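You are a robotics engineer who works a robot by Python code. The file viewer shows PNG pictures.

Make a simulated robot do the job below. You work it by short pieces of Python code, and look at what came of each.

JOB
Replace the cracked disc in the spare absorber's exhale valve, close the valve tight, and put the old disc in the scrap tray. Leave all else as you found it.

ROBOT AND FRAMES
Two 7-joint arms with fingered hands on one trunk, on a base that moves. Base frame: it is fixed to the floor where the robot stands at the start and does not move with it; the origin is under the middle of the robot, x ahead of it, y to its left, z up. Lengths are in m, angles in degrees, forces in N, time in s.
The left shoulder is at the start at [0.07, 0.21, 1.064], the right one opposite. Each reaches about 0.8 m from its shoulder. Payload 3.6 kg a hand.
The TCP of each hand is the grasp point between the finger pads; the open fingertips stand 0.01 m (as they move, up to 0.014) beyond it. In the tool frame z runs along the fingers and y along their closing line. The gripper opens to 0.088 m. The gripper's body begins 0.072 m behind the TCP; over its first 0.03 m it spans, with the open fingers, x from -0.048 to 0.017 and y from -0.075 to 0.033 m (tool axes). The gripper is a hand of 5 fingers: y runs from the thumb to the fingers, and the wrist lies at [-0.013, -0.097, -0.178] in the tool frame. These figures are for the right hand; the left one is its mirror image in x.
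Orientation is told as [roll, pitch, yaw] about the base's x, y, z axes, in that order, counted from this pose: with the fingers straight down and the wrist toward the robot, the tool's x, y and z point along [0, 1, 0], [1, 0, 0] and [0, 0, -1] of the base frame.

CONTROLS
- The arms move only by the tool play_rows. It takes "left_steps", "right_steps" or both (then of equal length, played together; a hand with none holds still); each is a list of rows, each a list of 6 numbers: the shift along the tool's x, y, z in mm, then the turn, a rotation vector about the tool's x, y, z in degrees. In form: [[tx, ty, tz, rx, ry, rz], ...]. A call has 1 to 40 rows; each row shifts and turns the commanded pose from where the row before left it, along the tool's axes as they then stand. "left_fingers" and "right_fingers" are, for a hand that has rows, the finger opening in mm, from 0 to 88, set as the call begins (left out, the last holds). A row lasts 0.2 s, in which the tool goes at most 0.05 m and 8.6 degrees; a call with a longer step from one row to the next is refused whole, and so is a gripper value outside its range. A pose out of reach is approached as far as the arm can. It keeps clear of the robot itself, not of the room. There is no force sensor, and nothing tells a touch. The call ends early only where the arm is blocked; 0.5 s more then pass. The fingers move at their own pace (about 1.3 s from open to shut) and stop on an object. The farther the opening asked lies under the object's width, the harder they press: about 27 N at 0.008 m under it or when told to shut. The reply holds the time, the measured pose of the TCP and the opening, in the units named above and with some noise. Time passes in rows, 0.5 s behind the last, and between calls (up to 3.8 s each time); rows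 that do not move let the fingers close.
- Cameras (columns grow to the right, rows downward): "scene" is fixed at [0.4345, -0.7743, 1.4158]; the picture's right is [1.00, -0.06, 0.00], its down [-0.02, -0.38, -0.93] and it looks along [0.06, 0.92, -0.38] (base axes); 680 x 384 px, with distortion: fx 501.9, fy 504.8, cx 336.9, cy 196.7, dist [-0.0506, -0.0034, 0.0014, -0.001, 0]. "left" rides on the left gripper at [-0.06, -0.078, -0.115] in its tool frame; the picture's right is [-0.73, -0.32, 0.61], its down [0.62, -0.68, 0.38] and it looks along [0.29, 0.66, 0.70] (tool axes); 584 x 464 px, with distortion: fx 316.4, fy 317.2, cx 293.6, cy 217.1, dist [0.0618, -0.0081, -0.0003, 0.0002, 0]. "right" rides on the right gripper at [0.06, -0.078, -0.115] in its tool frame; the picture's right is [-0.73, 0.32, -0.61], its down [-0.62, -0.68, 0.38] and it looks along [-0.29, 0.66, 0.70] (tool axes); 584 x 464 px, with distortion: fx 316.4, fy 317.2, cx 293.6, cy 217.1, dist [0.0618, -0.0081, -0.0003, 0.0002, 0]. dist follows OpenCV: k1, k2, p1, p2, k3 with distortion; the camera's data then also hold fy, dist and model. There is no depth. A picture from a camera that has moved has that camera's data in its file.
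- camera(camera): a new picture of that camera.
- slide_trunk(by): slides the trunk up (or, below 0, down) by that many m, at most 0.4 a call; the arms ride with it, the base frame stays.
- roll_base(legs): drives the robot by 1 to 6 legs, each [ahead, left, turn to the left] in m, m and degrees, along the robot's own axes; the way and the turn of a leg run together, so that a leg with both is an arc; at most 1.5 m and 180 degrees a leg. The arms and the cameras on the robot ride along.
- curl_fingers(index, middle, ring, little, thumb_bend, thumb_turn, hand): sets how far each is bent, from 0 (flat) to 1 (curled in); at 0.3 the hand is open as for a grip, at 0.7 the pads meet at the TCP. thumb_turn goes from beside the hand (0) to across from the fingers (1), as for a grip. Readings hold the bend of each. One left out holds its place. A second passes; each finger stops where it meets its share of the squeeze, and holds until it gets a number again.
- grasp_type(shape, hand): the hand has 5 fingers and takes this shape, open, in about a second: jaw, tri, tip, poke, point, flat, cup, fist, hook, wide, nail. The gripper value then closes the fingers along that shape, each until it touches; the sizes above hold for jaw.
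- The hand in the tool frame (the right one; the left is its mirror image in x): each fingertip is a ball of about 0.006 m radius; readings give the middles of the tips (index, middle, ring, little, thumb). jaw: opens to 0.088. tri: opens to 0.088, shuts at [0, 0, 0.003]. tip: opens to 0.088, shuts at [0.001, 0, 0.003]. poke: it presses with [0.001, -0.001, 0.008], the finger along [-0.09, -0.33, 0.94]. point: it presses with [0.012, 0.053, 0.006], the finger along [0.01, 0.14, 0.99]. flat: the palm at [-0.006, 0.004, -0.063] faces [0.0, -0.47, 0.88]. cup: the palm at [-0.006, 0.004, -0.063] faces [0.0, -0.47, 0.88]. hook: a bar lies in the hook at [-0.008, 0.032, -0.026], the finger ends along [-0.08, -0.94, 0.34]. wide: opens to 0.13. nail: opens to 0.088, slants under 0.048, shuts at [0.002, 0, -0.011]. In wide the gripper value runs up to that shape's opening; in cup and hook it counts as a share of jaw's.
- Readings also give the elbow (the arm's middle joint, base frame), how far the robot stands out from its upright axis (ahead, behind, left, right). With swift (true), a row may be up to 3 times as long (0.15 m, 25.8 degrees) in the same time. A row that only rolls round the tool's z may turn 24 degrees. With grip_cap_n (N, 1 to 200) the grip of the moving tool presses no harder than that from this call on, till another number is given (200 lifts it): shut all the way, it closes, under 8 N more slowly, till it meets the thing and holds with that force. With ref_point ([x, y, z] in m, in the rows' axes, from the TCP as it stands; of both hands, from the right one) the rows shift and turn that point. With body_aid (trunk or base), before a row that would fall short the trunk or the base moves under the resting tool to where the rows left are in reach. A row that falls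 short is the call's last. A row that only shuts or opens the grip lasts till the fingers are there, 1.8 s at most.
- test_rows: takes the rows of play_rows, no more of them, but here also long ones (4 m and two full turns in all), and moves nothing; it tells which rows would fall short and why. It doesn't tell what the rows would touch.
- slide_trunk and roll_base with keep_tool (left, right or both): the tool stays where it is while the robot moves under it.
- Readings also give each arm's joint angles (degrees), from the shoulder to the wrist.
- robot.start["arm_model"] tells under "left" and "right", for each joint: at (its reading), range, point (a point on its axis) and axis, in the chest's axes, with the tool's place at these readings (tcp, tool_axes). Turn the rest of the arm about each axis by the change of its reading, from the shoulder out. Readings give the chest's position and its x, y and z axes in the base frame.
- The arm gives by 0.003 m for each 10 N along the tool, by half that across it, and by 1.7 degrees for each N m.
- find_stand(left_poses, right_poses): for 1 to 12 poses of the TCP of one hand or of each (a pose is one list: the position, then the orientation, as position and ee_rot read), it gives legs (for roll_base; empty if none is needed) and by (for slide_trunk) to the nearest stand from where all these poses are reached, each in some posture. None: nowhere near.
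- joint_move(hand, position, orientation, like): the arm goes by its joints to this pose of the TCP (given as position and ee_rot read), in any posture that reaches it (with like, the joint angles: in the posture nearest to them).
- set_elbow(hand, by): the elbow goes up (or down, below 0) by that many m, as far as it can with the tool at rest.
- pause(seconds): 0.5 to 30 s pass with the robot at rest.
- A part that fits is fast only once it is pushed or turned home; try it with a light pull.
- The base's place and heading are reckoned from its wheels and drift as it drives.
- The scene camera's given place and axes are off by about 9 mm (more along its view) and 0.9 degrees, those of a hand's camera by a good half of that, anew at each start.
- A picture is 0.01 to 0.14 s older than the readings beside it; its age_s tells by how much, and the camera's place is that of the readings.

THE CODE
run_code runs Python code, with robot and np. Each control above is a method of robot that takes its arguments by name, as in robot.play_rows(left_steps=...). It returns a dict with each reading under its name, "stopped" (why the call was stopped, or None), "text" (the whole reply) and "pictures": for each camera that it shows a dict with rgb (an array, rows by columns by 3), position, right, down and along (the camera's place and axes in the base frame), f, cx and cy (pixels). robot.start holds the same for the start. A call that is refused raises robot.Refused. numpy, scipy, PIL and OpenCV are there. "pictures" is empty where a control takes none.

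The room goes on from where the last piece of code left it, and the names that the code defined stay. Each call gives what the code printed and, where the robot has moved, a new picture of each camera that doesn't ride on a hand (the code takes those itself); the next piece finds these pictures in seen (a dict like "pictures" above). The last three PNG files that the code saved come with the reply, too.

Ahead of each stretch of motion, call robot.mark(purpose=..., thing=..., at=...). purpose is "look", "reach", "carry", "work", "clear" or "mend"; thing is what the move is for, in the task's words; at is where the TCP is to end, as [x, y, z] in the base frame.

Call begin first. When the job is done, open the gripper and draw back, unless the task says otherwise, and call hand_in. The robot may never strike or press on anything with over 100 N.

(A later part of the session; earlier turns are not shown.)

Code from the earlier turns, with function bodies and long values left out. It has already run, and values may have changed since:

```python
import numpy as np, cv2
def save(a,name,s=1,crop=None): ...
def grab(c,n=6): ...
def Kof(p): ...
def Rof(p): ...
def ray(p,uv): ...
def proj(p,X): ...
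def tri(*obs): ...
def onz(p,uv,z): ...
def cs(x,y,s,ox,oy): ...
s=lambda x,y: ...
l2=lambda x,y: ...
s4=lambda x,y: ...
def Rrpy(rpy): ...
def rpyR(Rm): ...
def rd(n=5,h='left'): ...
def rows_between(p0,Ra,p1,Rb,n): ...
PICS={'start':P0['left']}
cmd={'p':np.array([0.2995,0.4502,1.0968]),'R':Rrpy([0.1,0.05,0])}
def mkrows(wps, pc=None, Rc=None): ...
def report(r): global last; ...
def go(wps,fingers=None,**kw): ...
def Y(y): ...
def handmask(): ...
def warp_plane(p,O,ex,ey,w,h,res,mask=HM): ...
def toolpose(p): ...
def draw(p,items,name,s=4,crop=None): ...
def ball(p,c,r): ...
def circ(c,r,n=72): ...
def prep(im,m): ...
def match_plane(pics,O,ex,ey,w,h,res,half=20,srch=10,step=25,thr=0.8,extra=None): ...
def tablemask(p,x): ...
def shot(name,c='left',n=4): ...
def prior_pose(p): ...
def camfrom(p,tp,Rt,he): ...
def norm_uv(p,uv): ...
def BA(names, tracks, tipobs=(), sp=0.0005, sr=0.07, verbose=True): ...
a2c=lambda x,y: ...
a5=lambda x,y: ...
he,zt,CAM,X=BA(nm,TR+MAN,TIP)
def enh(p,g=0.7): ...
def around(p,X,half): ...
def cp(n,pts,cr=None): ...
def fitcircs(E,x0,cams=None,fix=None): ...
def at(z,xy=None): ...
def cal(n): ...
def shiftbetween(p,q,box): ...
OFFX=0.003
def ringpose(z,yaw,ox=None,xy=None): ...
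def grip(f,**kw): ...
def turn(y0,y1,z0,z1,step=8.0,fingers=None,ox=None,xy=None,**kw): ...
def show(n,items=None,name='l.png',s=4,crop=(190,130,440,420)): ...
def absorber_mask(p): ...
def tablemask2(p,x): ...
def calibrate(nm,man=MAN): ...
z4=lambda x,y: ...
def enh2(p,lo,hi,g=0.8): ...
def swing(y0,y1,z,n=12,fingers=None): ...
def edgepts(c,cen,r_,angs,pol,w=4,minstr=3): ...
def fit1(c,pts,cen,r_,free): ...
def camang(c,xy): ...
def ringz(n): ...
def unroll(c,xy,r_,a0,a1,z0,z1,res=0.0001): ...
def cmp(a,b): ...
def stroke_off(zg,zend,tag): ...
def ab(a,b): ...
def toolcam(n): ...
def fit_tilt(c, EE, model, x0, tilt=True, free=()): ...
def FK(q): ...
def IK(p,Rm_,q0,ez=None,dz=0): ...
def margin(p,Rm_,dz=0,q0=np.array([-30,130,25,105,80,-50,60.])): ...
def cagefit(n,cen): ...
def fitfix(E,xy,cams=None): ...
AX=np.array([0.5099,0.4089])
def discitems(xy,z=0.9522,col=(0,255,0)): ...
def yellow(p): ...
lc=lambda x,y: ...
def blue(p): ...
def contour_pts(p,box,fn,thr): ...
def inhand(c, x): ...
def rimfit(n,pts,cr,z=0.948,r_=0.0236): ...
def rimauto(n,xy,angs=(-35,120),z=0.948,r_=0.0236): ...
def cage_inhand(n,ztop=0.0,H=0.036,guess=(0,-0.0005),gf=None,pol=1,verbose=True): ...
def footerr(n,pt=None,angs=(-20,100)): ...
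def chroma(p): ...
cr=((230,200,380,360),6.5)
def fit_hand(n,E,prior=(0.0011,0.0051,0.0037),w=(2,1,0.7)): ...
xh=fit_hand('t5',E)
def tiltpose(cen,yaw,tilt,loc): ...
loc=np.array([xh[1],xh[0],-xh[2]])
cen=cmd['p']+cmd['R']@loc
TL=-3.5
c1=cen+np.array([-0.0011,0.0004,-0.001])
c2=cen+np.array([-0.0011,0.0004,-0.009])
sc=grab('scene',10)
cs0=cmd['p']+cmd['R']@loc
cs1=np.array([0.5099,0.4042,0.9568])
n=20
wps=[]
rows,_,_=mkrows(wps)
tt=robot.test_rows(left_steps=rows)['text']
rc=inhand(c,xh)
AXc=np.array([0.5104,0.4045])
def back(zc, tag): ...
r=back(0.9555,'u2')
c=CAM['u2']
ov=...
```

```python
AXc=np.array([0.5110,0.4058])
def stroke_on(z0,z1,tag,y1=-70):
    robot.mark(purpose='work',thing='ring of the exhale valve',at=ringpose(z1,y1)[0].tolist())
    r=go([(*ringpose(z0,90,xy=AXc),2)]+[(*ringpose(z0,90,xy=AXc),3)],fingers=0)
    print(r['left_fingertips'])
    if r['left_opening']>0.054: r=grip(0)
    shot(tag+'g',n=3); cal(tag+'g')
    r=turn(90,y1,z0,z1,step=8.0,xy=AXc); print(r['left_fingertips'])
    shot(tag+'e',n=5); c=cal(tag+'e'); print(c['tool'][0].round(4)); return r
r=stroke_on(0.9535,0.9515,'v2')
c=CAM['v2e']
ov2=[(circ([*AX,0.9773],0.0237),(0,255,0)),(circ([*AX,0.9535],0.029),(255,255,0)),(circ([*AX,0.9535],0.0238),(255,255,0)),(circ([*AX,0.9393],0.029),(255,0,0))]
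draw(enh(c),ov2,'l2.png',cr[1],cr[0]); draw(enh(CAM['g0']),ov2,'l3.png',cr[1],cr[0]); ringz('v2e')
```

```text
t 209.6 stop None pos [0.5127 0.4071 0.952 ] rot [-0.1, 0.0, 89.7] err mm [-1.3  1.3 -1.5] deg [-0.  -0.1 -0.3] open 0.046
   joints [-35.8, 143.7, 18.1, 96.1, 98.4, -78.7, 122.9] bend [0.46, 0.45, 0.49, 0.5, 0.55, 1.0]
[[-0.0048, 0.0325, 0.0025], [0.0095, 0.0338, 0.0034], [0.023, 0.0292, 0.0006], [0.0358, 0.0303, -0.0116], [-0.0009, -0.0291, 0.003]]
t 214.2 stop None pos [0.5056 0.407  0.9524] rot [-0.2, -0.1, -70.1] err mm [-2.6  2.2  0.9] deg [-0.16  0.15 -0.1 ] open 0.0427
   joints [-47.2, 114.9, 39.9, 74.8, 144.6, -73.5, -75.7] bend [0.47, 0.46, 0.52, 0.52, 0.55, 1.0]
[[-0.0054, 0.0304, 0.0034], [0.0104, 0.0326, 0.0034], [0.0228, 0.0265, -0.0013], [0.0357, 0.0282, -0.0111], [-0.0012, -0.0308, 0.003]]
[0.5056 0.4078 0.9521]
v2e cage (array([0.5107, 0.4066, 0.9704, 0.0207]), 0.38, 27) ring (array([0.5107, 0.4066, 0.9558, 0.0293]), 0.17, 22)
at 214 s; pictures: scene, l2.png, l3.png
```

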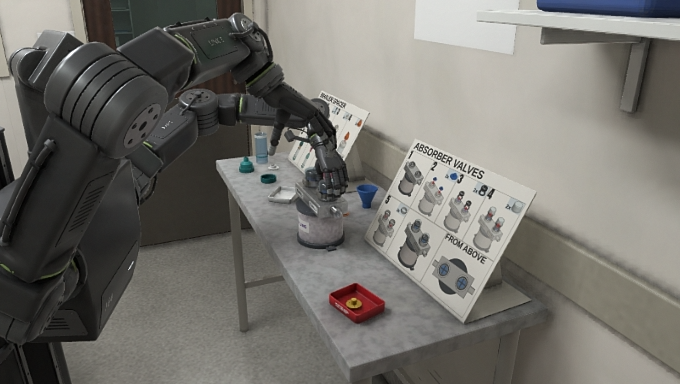

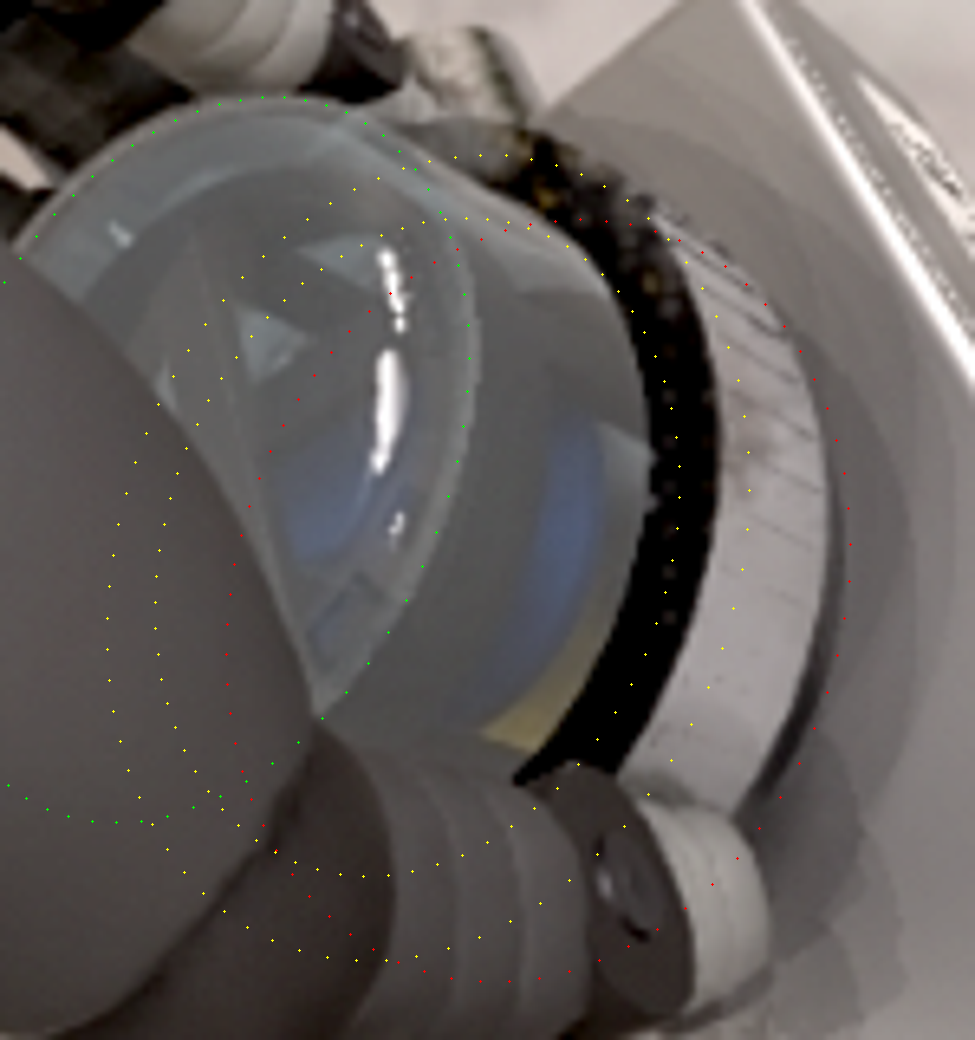

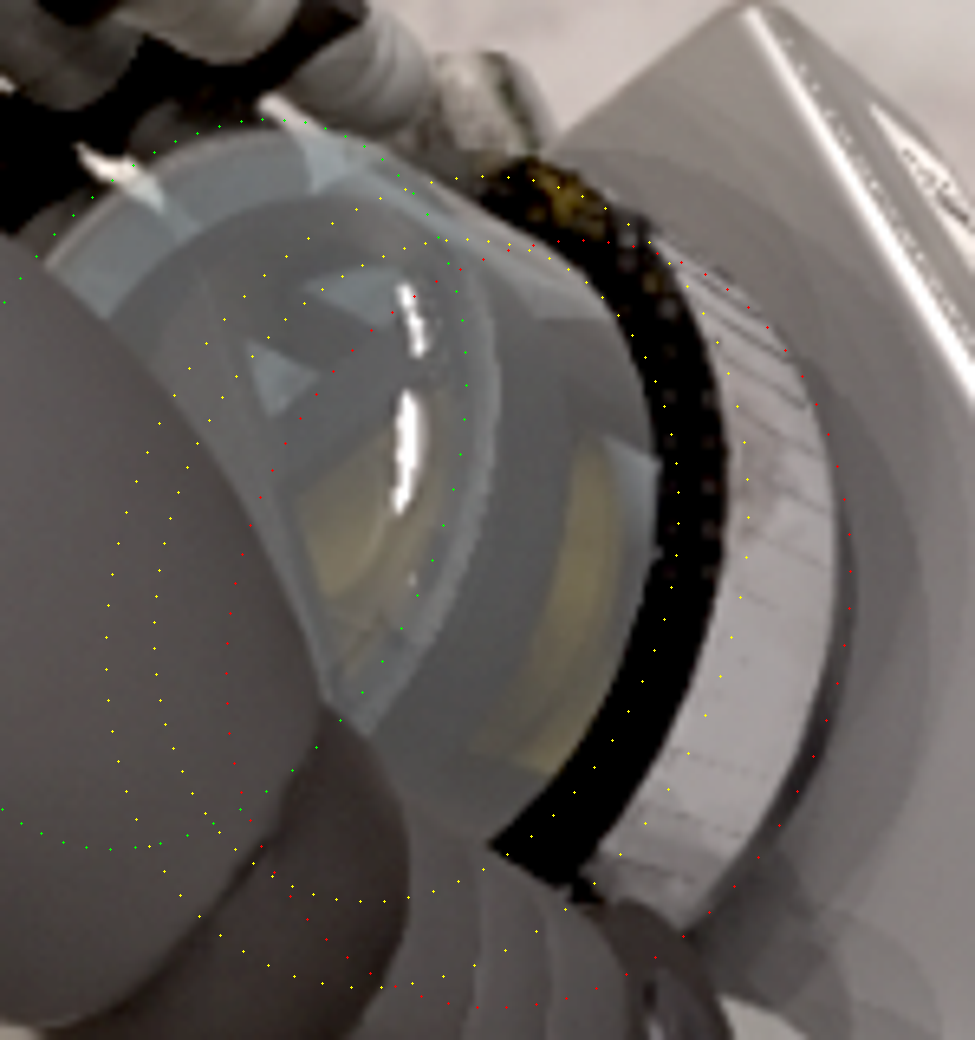

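```python
robot.mark(purpose='work',thing='ring of the exhale valve',at=ringpose(0.952,90)[0].tolist())
r=back(0.9525,'u3'); ringz('u3')
r=stroke_on(0.9525,0.9505,'v3'); ringz('v3e')
robot.mark(purpose='work',thing='ring of the exhale valve',at=ringpose(0.951,90)[0].tolist())
r=back(0.9518,'u4'); ringz('u4')
draw(enh(CAM['v3e']),ov2,'l1.png',cr[1],cr[0]); draw(enh(CAM['u4']),ov,'l2.png',cr[1],cr[0]); draw(enh(CAM['c2']),ov,'l3.png',cr[1],cr[0])
```

```text
t 215.9 stop None pos [0.5071 0.4075 0.951 ] rot [-0.2, -0.4, -70.1] err mm [-1.1  2.7 -1.5] deg [-0.44  0.05 -0.1 ] open 0.0758
   joints [-47.4, 115.0, 40.1, 74.5, 144.9, -73.6, -76.0] bend [0.37, 0.36, 0.36, 0.38, 0.35, 0.98]
t 218.9 stop None pos [0.5128 0.4071 0.951 ] rot [0.1, 0.3, 89.9] err mm [-1.2  1.3 -1.5] deg [-0.3  0.1 -0.1] open 0.0761
   joints [-35.9, 144.4, 17.3, 95.9, 99.1, -77.8, 122.9] bend [0.37, 0.36, 0.36, 0.38, 0.35, 0.98]
tool [0.5129 0.407  0.9514] axis in hand at [0.5099 0.4071 0.9514]
u3 cage (array([0.5089, 0.4099, 0.9704, 0.0207]), 0.18, 34) ring (array([0.5089, 0.4099, 0.9576, 0.0293]), 0.23, 21)
t 221.6 stop None pos [0.5121 0.4071 0.951 ] rot [0.0, 0.1, 89.7] err mm [-1.9  1.3 -1.5] deg [-0.1  0.  -0.3] open 0.0438
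   joints [-35.8, 144.3, 17.3, 96.2, 99.0, -77.8, 123.0] bend [0.46, 0.45, 0.51, 0.51, 0.53, 1.0]
[[-0.0046, 0.0319, 0.0036], [0.0098, 0.0326, 0.0032], [0.0239, 0.028, -0.0004], [0.0365, 0.0276, -0.0105], [-0.0003, -0.0302, 0.0032]]
t 226.2 stop None pos [0.5095 0.4077 0.9509] rot [-0.1, -0.3, -70.0] err mm [1.3 2.9 0.4] deg [-0.32 -0.01 -0.  ] open 0.0427
   joints [-47.6, 115.0, 40.0, 74.7, 144.9, -73.0, -76.0] bend [0.47, 0.47, 0.52, 0.52, 0.55, 0.99]
[[-0.0051, 0.0308, 0.0046], [0.0096, 0.0313, 0.0024], [0.0228, 0.0259, 0.0005], [0.0365, 0.0276, -0.0105], [-0.0023, -0.0314, 0.0029]]
[0.5088 0.4082 0.9508]
v3e cage (array([0.5115, 0.4073, 0.9704, 0.0207]), 0.2, 14) ring (array([0.5115, 0.4073, 0.9559, 0.0293]), 0.19, 18)
t 227.9 stop None pos [0.5081 0.4062 0.95  ] rot [-0.3, -0.3, -70.1] err mm [-0.1  1.4 -1.8] deg [-0.38  0.18 -0.1 ] open 0.0765
   joints [-47.5, 114.9, 40.0, 74.9, 144.9, -73.1, -75.9] bend [0.36, 0.36, 0.36, 0.38, 0.36, 0.98]
t 231.0 stop None pos [0.5135 0.4077 0.95  ] rot [-0.1, 0.5, 89.7] err mm [-0.5  1.9 -1.8] deg [-0.5 -0.1 -0.3] open 0.0753
   joints [-35.5, 144.7, 16.7, 96.0, 99.8, -77.2, 122.6] bend [0.36, 0.36, 0.36, 0.39, 0.36, 0.98]
tool [0.5131 0.4074 0.9507] axis in hand at [0.5101 0.4074 0.9507]
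u4 cage (array([0.5096, 0.4101, 0.9704, 0.0207]), 0.13, 35) ring (array([0.5096, 0.4101, 0.9563, 0.0293]), 0.15, 22)
at 231 s; pictures: scene, l1.png, l2.png, l3.png
```

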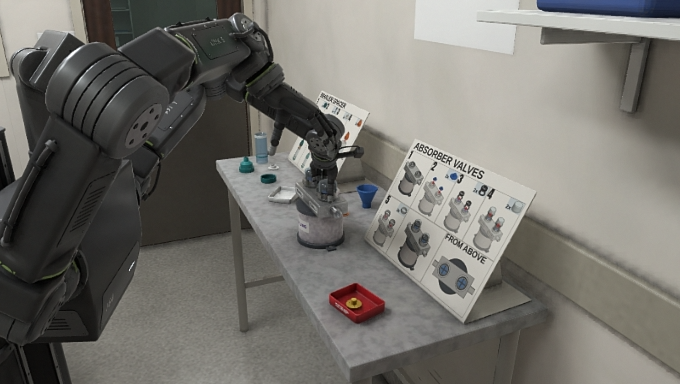

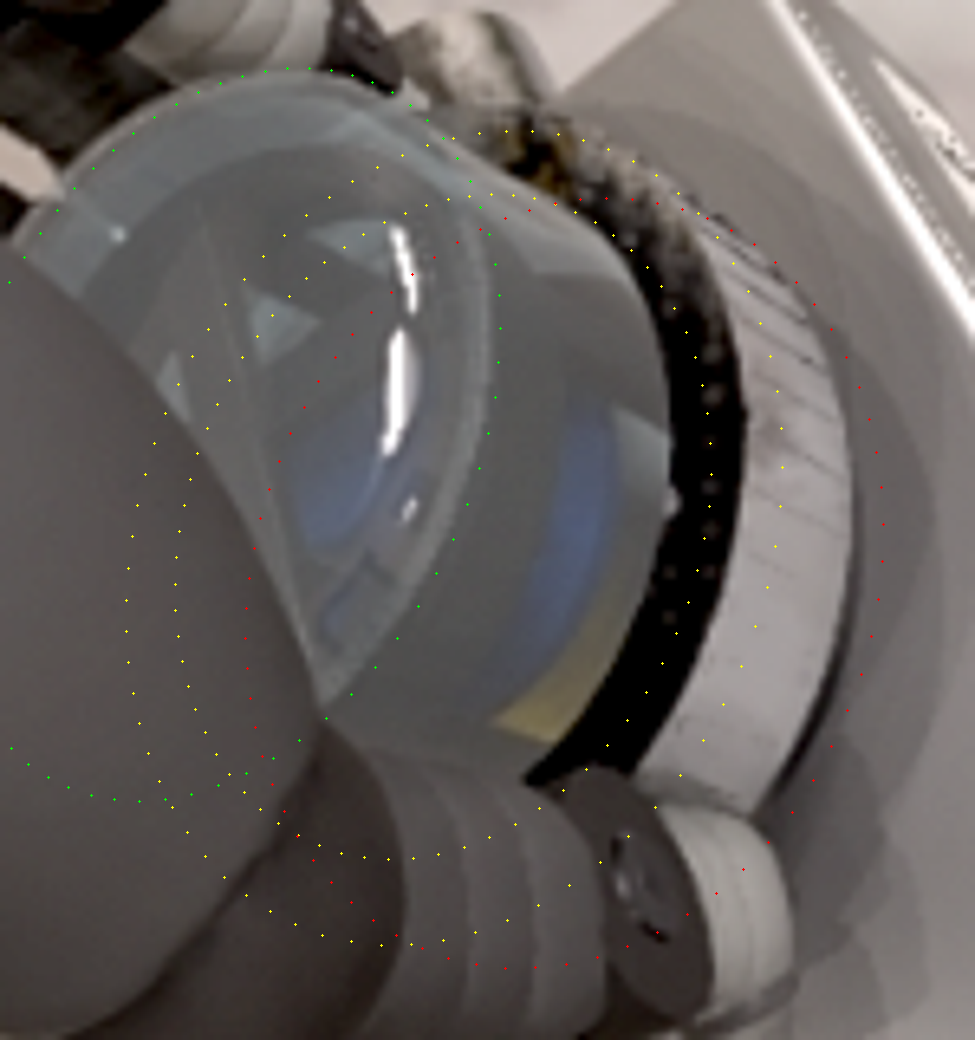

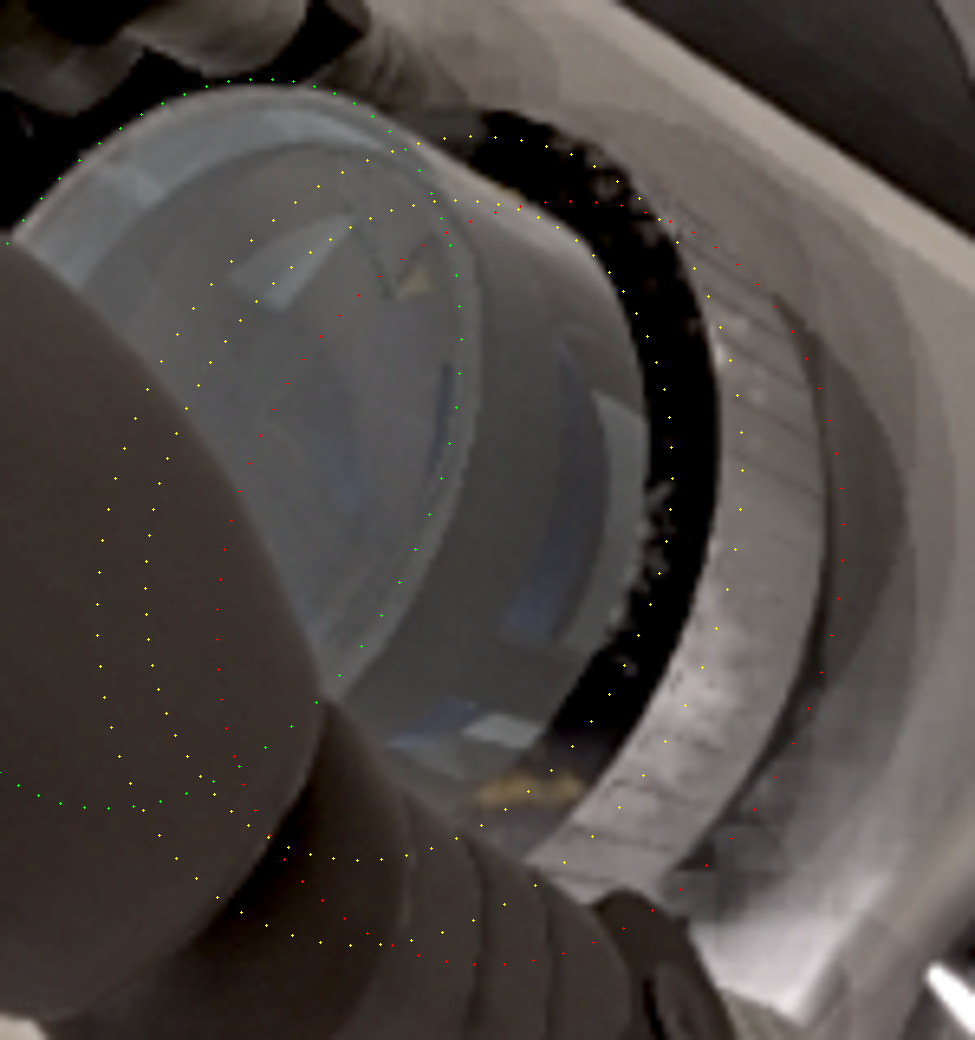

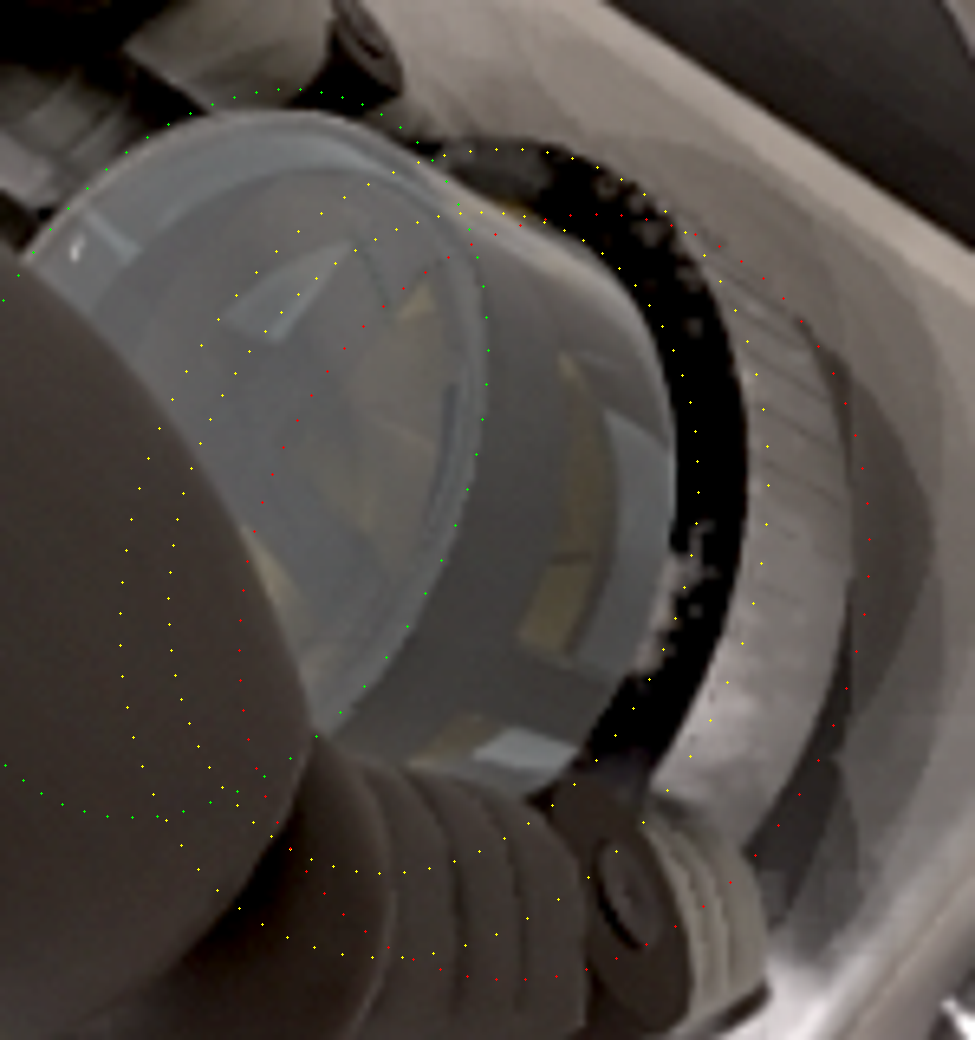

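```python
AXc=np.array([0.5106,0.4064])
r=stroke_on(0.952,0.950,'v4'); ringz('v4e')
lag=r['left_ee_rot'][2]+70
if lag<0.6 and not r['stopped']:
    robot.mark(purpose='work',thing='ring of the exhale valve',at=ringpose(0.9505,90)[0].tolist())
    r=back(0.9515,'u5'); ringz('u5')
    r=stroke_on(0.9515,0.9495,'v5'); ringz('v5e')
    draw(enh(CAM['v5e']),ov2,'l2.png',cr[1],cr[0])
draw(enh(CAM['v4e']),ov2,'l1.png',cr[1],cr[0]); draw(enh(CAM['b3']),ov2,'l3.png',cr[1],cr[0])
```

```text
t 233.0 stop None pos [0.5138 0.4076 0.9498] rot [0.0, 0.6, 89.8] err mm [ 0.2  1.2 -2.2] deg [-0.6  0.  -0.2] open 0.0431
   joints [-35.5, 144.6, 16.7, 95.9, 99.8, -77.2, 122.5] bend [0.47, 0.45, 0.5, 0.52, 0.55, 0.99]
[[-0.0052, 0.0318, 0.0024], [0.0089, 0.0337, 0.0033], [0.0233, 0.028, 0.0004], [0.0361, 0.0272, -0.0102], [-0.001, -0.0295, 0.0032]]
t 237.6 stop None pos [0.5059 0.4085 0.9482] rot [-0.1, -0.2, -70.1] err mm [-1.9  3.1 -1.8] deg [-0.22  0.03 -0.1 ] open 0.0421
   joints [-47.6, 114.6, 40.1, 75.1, 144.4, -73.0, -75.7] bend [0.48, 0.47, 0.52, 0.52, 0.55, 1.0]
[[-0.0063, 0.0309, 0.0034], [0.0081, 0.0316, 0.0032], [0.0224, 0.0272, 0.0005], [0.0361, 0.0272, -0.0102], [-0.0008, -0.0311, 0.0014]]
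[0.5058 0.4081 0.9489]
v4e cage (array([0.5102, 0.4078, 0.9704, 0.0207]), 0.45, 34) ring (array([0.5102, 0.4078, 0.9542, 0.0293]), 0.15, 22)
t 239.6 stop None pos [0.5087 0.4071 0.9504] rot [0.0, -0.5, -70.1] err mm [ 0.9  1.7 -1.1] deg [-0.47 -0.17 -0.1 ] open 0.0741
   joints [-47.6, 114.6, 40.3, 75.0, 144.7, -73.1, -75.9] bend [0.36, 0.36, 0.36, 0.38, 0.36, 0.98]
t 242.6 stop None pos [0.5122 0.4074 0.9507] rot [-0.1, 0.1, 89.8] err mm [-1.4  1.  -0.8] deg [-0.1 -0.1 -0.2] open 0.0741
   joints [-36.0, 144.0, 17.7, 96.0, 98.7, -78.2, 123.1] bend [0.36, 0.36, 0.36, 0.38, 0.36, 0.98]
tool [0.5127 0.4075 0.9503] axis in hand at [0.5097 0.4075 0.9503]
u5 cage (array([0.5088, 0.4101, 0.9704, 0.0207]), 0.2, 32) ring (array([0.5088, 0.4101, 0.9556, 0.0293]), 0.2, 22)
t 244.7 stop None pos [0.5125 0.4073 0.9504] rot [-0.1, 0.1, 89.7] err mm [-1.1  0.9 -1.1] deg [-0.1 -0.1 -0.3] open 0.0425
   joints [-36.0, 144.0, 17.7, 96.1, 98.6, -78.1, 123.1] bend [0.47, 0.46, 0.51, 0.54, 0.55, 1.0]
[[-0.0064, 0.0311, 0.0027], [0.0091, 0.0331, 0.0039], [0.0233, 0.0273, 0.0008], [0.0355, 0.0257, -0.011], [-0.001, -0.0304, 0.0018]]
t 249.4 stop None pos [0.5071 0.4086 0.9495] rot [0.0, -0.1, -70.3] err mm [-0.7  3.2  0. ] deg [-0.09 -0.03 -0.3 ] open 0.0412
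   joints [-47.6, 114.8, 40.0, 74.8, 144.7, -73.1, -76.2] bend [0.48, 0.47, 0.52, 0.54, 0.55, 0.99]
[[-0.0045, 0.03, 0.003], [0.0097, 0.0307, 0.0037], [0.0221, 0.0256, -0.0003], [0.0355, 0.0257, -0.011], [-0.0011, -0.0315, 0.0036]]
[0.5066 0.408  0.9491]
v5e cage (array([0.5112, 0.4081, 0.9704, 0.0207]), 0.38, 32) ring (array([0.5112, 0.4081, 0.953 , 0.0293]), 0.07, 22)
at 249 s; pictures: scene, l2.png, l1.png, l3.png
```

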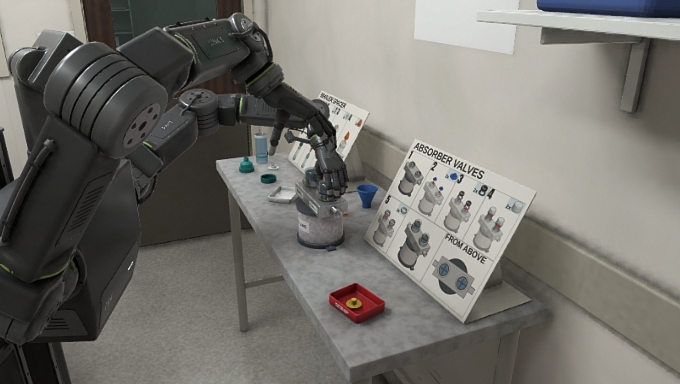

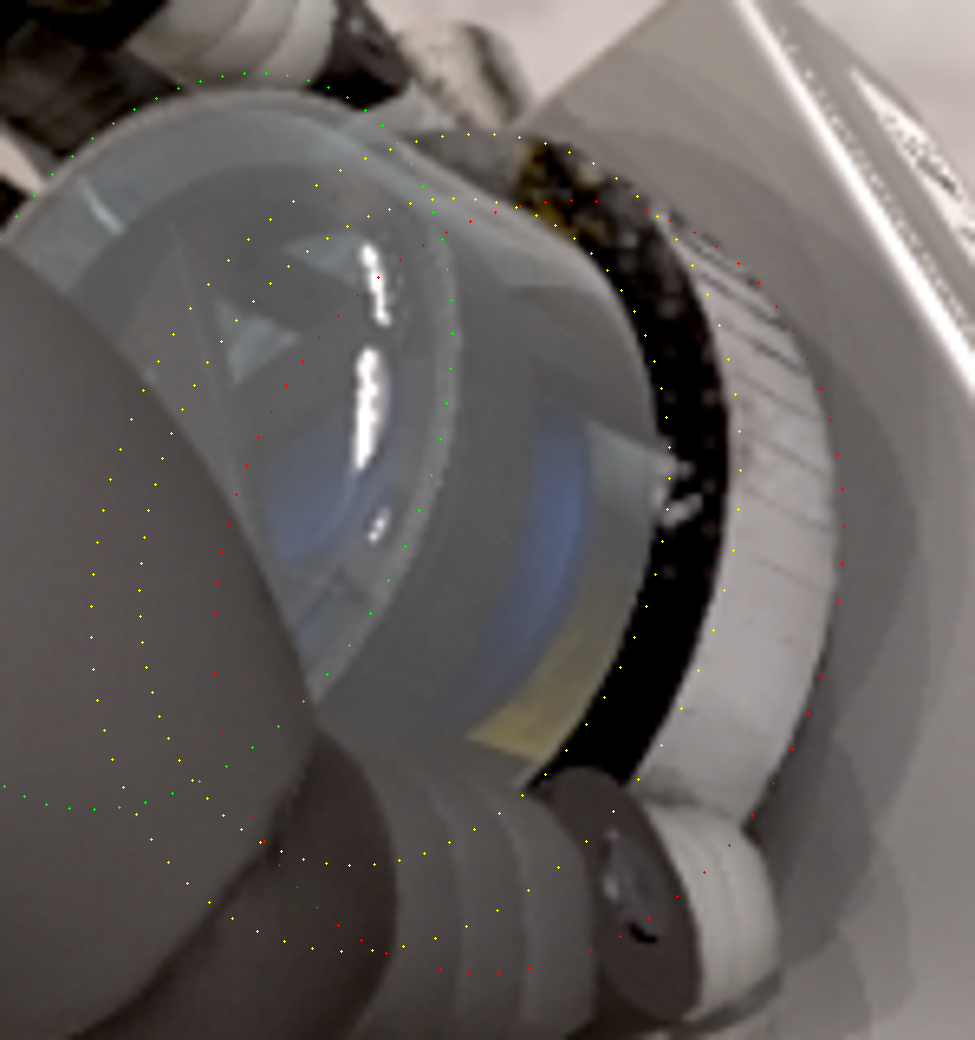

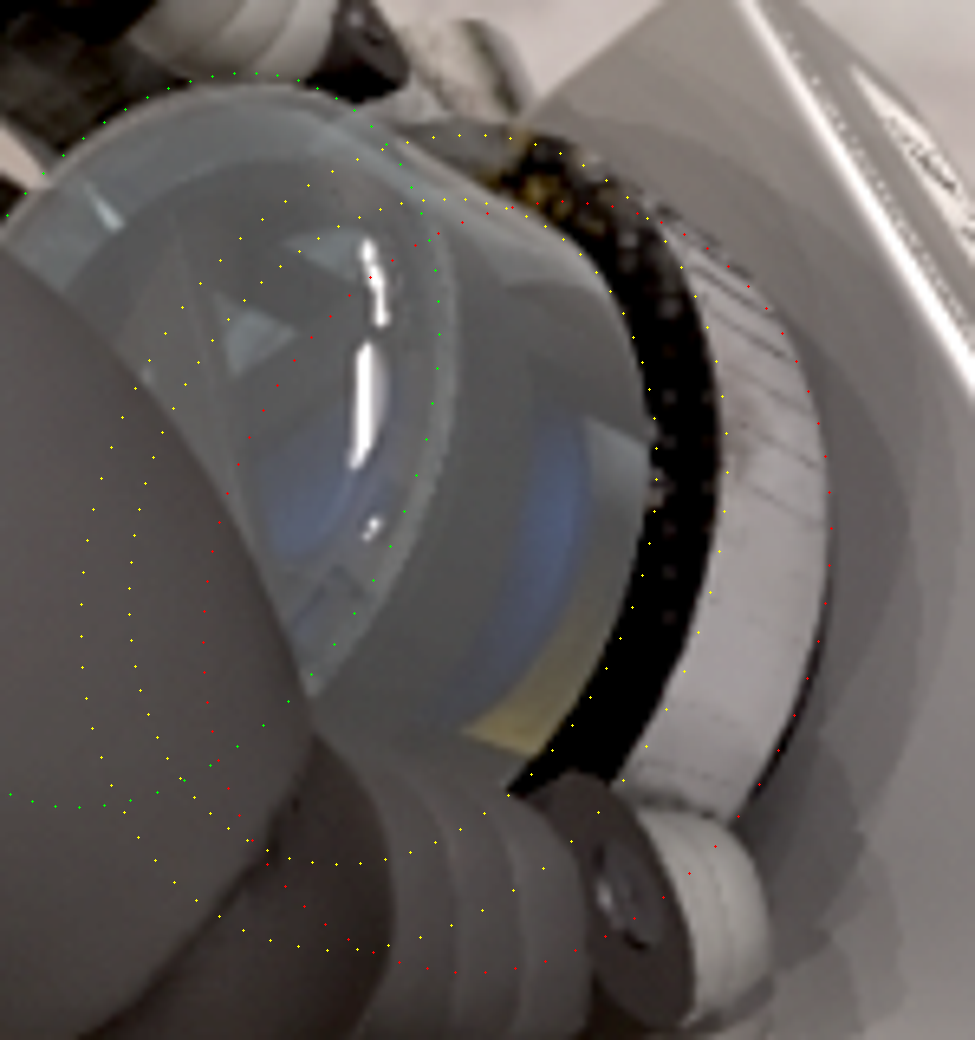

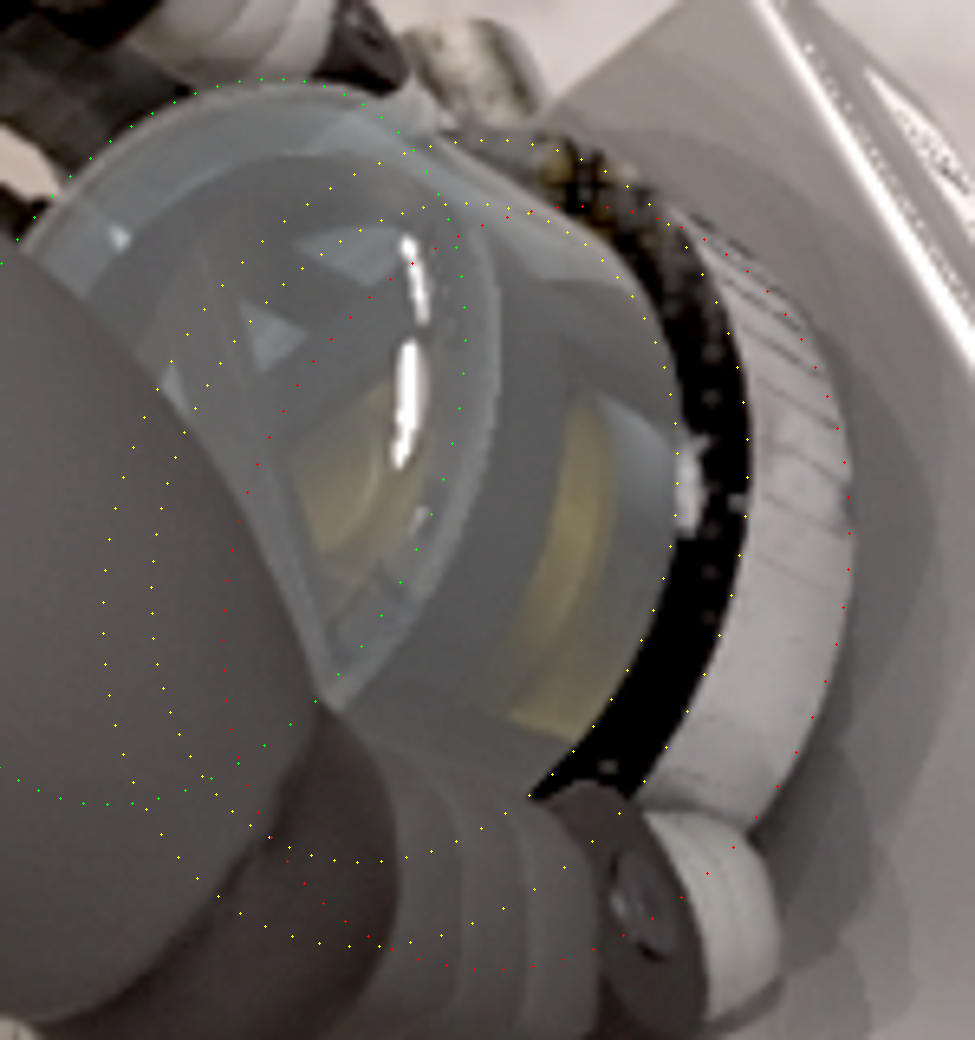

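```python
robot.mark(purpose='work',thing='ring of the exhale valve',at=ringpose(0.950,90)[0].tolist())
r=back(0.951,'u6'); ringz('u6')
robot.mark(purpose='work',thing='ring of the exhale valve',at=ringpose(0.9495,-70)[0].tolist())
r=go([(*ringpose(0.951,90,xy=AXc),5)],fingers=0); print(r['left_fingertips'])
shot('v6g',n=3); cal('v6g')
ys=[90,30,-20,-70]; zs=[0.951,0.9502,0.9496,0.949]
for i in range(3):
    r=turn(ys[i],ys[i+1],zs[i],zs[i+1],step=7.5,xy=AXc); print(r['left_fingertips'])
    lag=r['left_ee_rot'][2]-ys[i+1]; print('LAG',lag)
    shot('v6_%d'%i,n=3); cal('v6_%d'%i); nm='v6_%d'%i
    if lag>0.45 or r['stopped']: break
draw(enh(CAM['v6g']),ov,'l1.png',cr[1],cr[0]); draw(enh(CAM[nm]),ov2,'l2.png',cr[1],cr[0]); ringz(nm)
```

```text
t 251.0 stop None pos [0.5067 0.4072 0.9494] rot [-0.2, -0.4, -70.3] err mm [-1.1  1.8 -1.6] deg [-0.44  0.05 -0.3 ] open 0.0734
   joints [-47.8, 115.0, 40.1, 74.5, 144.9, -73.2, -76.2] bend [0.36, 0.36, 0.37, 0.37, 0.37, 0.98]
t 254.1 stop None pos [0.5132 0.4076 0.9504] rot [-0.1, 0.3, 89.8] err mm [-0.4  1.2 -0.6] deg [-0.3 -0.1 -0.2] open 0.0731
   joints [-35.7, 144.6, 16.9, 96.1, 99.3, -77.4, 123.0] bend [0.36, 0.36, 0.36, 0.37, 0.37, 0.98]
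tool [0.5125 0.407  0.9502] axis in hand at [0.5095 0.4071 0.9502]
u6 cage (array([0.5088, 0.41  , 0.9704, 0.0207]), 0.19, 33) ring (array([0.5088, 0.41  , 0.9546, 0.0293]), 0.17, 22)
t 255.9 stop None pos [0.5134 0.4075 0.9509] rot [-0.1, 0.3, 89.6] err mm [-0.2  1.1 -0.1] deg [-0.3 -0.1 -0.4] open 0.0438
   joints [-35.8, 144.6, 17.0, 96.1, 99.3, -77.3, 122.8] bend [0.46, 0.45, 0.5, 0.52, 0.55, 0.99]
[[-0.0057, 0.0339, 0.0031], [0.01, 0.0338, 0.0031], [0.0235, 0.028, -0.0002], [0.0359, 0.0287, -0.0108], [-0.0012, -0.0292, 0.0029]]
t 258.2 stop None pos [0.5116 0.4039 0.9498] rot [-0.1, 0.3, 29.6] err mm [-0.5  0.1 -0.4] deg [-0.24  0.21 -0.4 ] open 0.043
   joints [-21.0, 122.8, 13.2, 110.4, 78.6, -53.8, 73.7] bend [0.47, 0.46, 0.51, 0.52, 0.55, 1.0]
[[-0.0055, 0.0301, 0.0041], [0.0102, 0.033, 0.0029], [0.0233, 0.0268, -0.0004], [0.0359, 0.0287, -0.0108], [-0.0003, -0.0304, 0.003]]
LAG -0.3999999999999986
t 260.2 stop None pos [0.5081 0.4049 0.9491] rot [0.1, -0.2, -19.5] err mm [-1.5  1.3 -0.5] deg [ 0.03 -0.22  0.5 ] open 0.0422
   joints [-22.2, 107.2, 20.6, 100.4, 108.1, -47.7, -4.8] bend [0.48, 0.47, 0.52, 0.52, 0.55, 0.98]
[[-0.0031, 0.0296, 0.0037], [0.0089, 0.0311, 0.0029], [0.0231, 0.0262, 0.0002], [0.0359, 0.0287, -0.0108], [-0.0034, -0.0307, 0.0031]]
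LAG 0.5
v6_1 cage (array([0.5116, 0.408 , 0.9704, 0.0207]), 0.19, 32) ring (array([0.5116, 0.408 , 0.9534, 0.0293]), 0.36, 22)
at 260 s; pictures: scene, l1.png, l2.png
```

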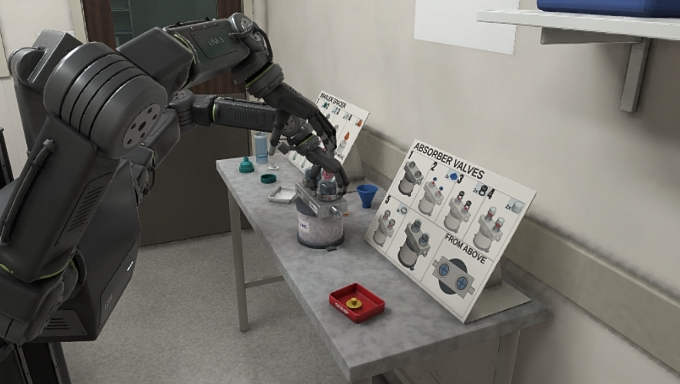

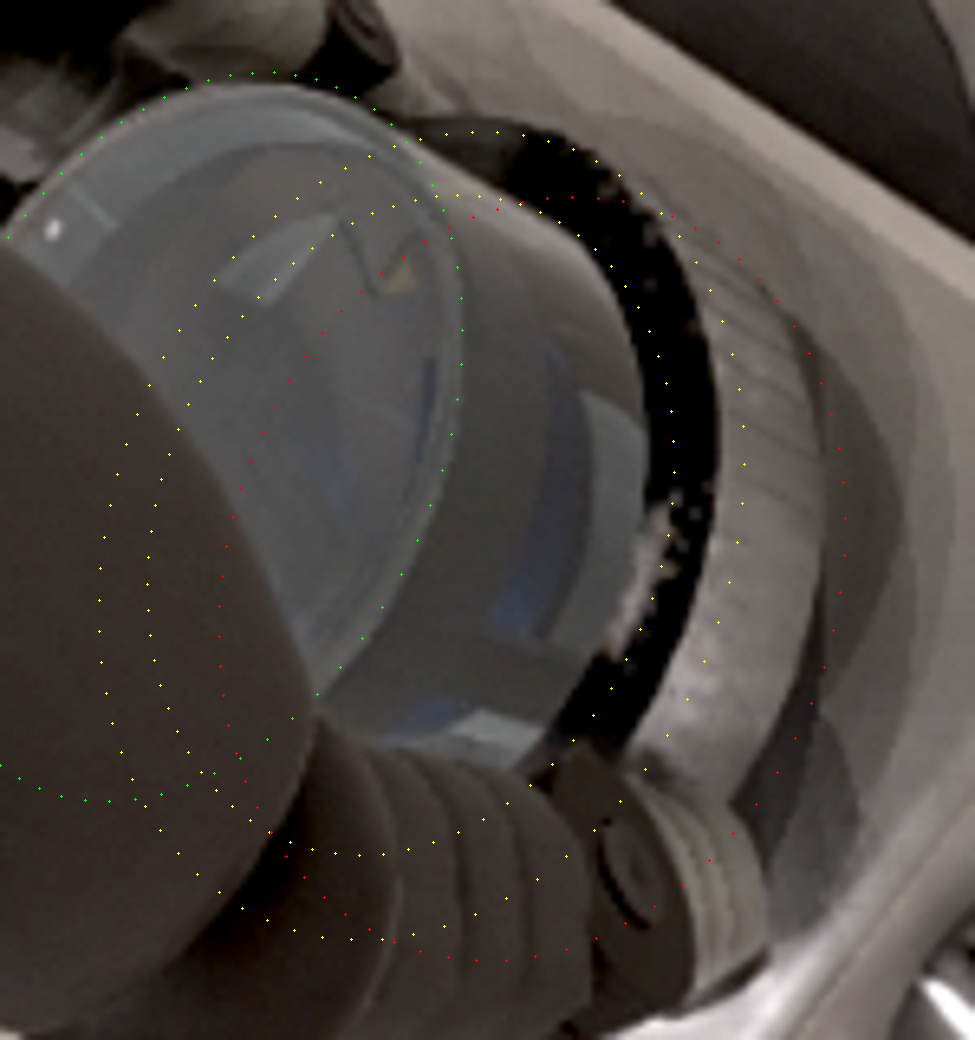

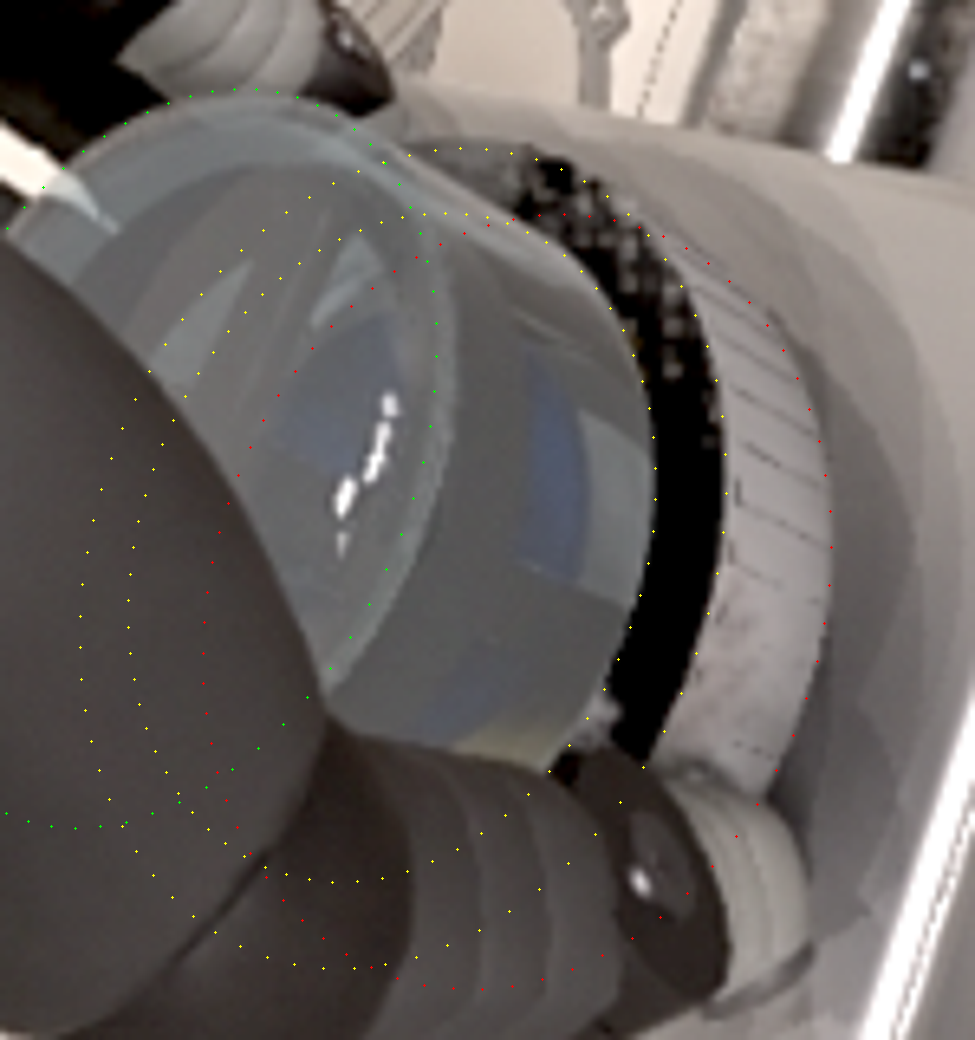

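```python
r=turn(-20,-45,0.9496,0.9496,step=4.2,xy=AXc); print(r['left_fingertips'])
print('LAG',r['left_ee_rot'][2]+45)
shot('v7',n=6); cal('v7'); ringz('v7')
rr=[robot.camera(camera='left') for _ in range(4)]
print([q.get('left_ee_rot') for q in rr])
draw(enh(CAM['v7']),ov2,'l2.png',cr[1],cr[0])
draw(enh2(CAM['v6_1'],70,150),[],'l1.png',10,(320,225,375,335)); draw(enh2(CAM['v7'],70,150),[],'l3.png',10,(320,225,375,335))
```

```text
t 261.9 stop None pos [0.5076 0.4064 0.9491] rot [0.0, -0.1, -43.9] err mm [-0.9  2.1 -0.5] deg [-0.07 -0.07  1.1 ] open 0.0415
   joints [-34.9, 108.3, 31.8, 89.1, 129.5, -56.8, -43.4] bend [0.48, 0.47, 0.52, 0.52, 0.55, 0.98]
[[-0.0039, 0.0299, 0.0036], [0.0106, 0.0315, 0.0028], [0.0227, 0.0263, 0.0009], [0.0359, 0.0287, -0.0108], [-0.0061, -0.0311, 0.0019]]
LAG 1.1000000000000014
v7 cage (array([0.5113, 0.4083, 0.9704, 0.0207]), 0.27, 34) ring (array([0.5113, 0.4083, 0.9532, 0.0293]), 0.36, 22)
[None, None, None, None]
at 262 s; pictures: scene, l2.png, l1.png, l3.png
```

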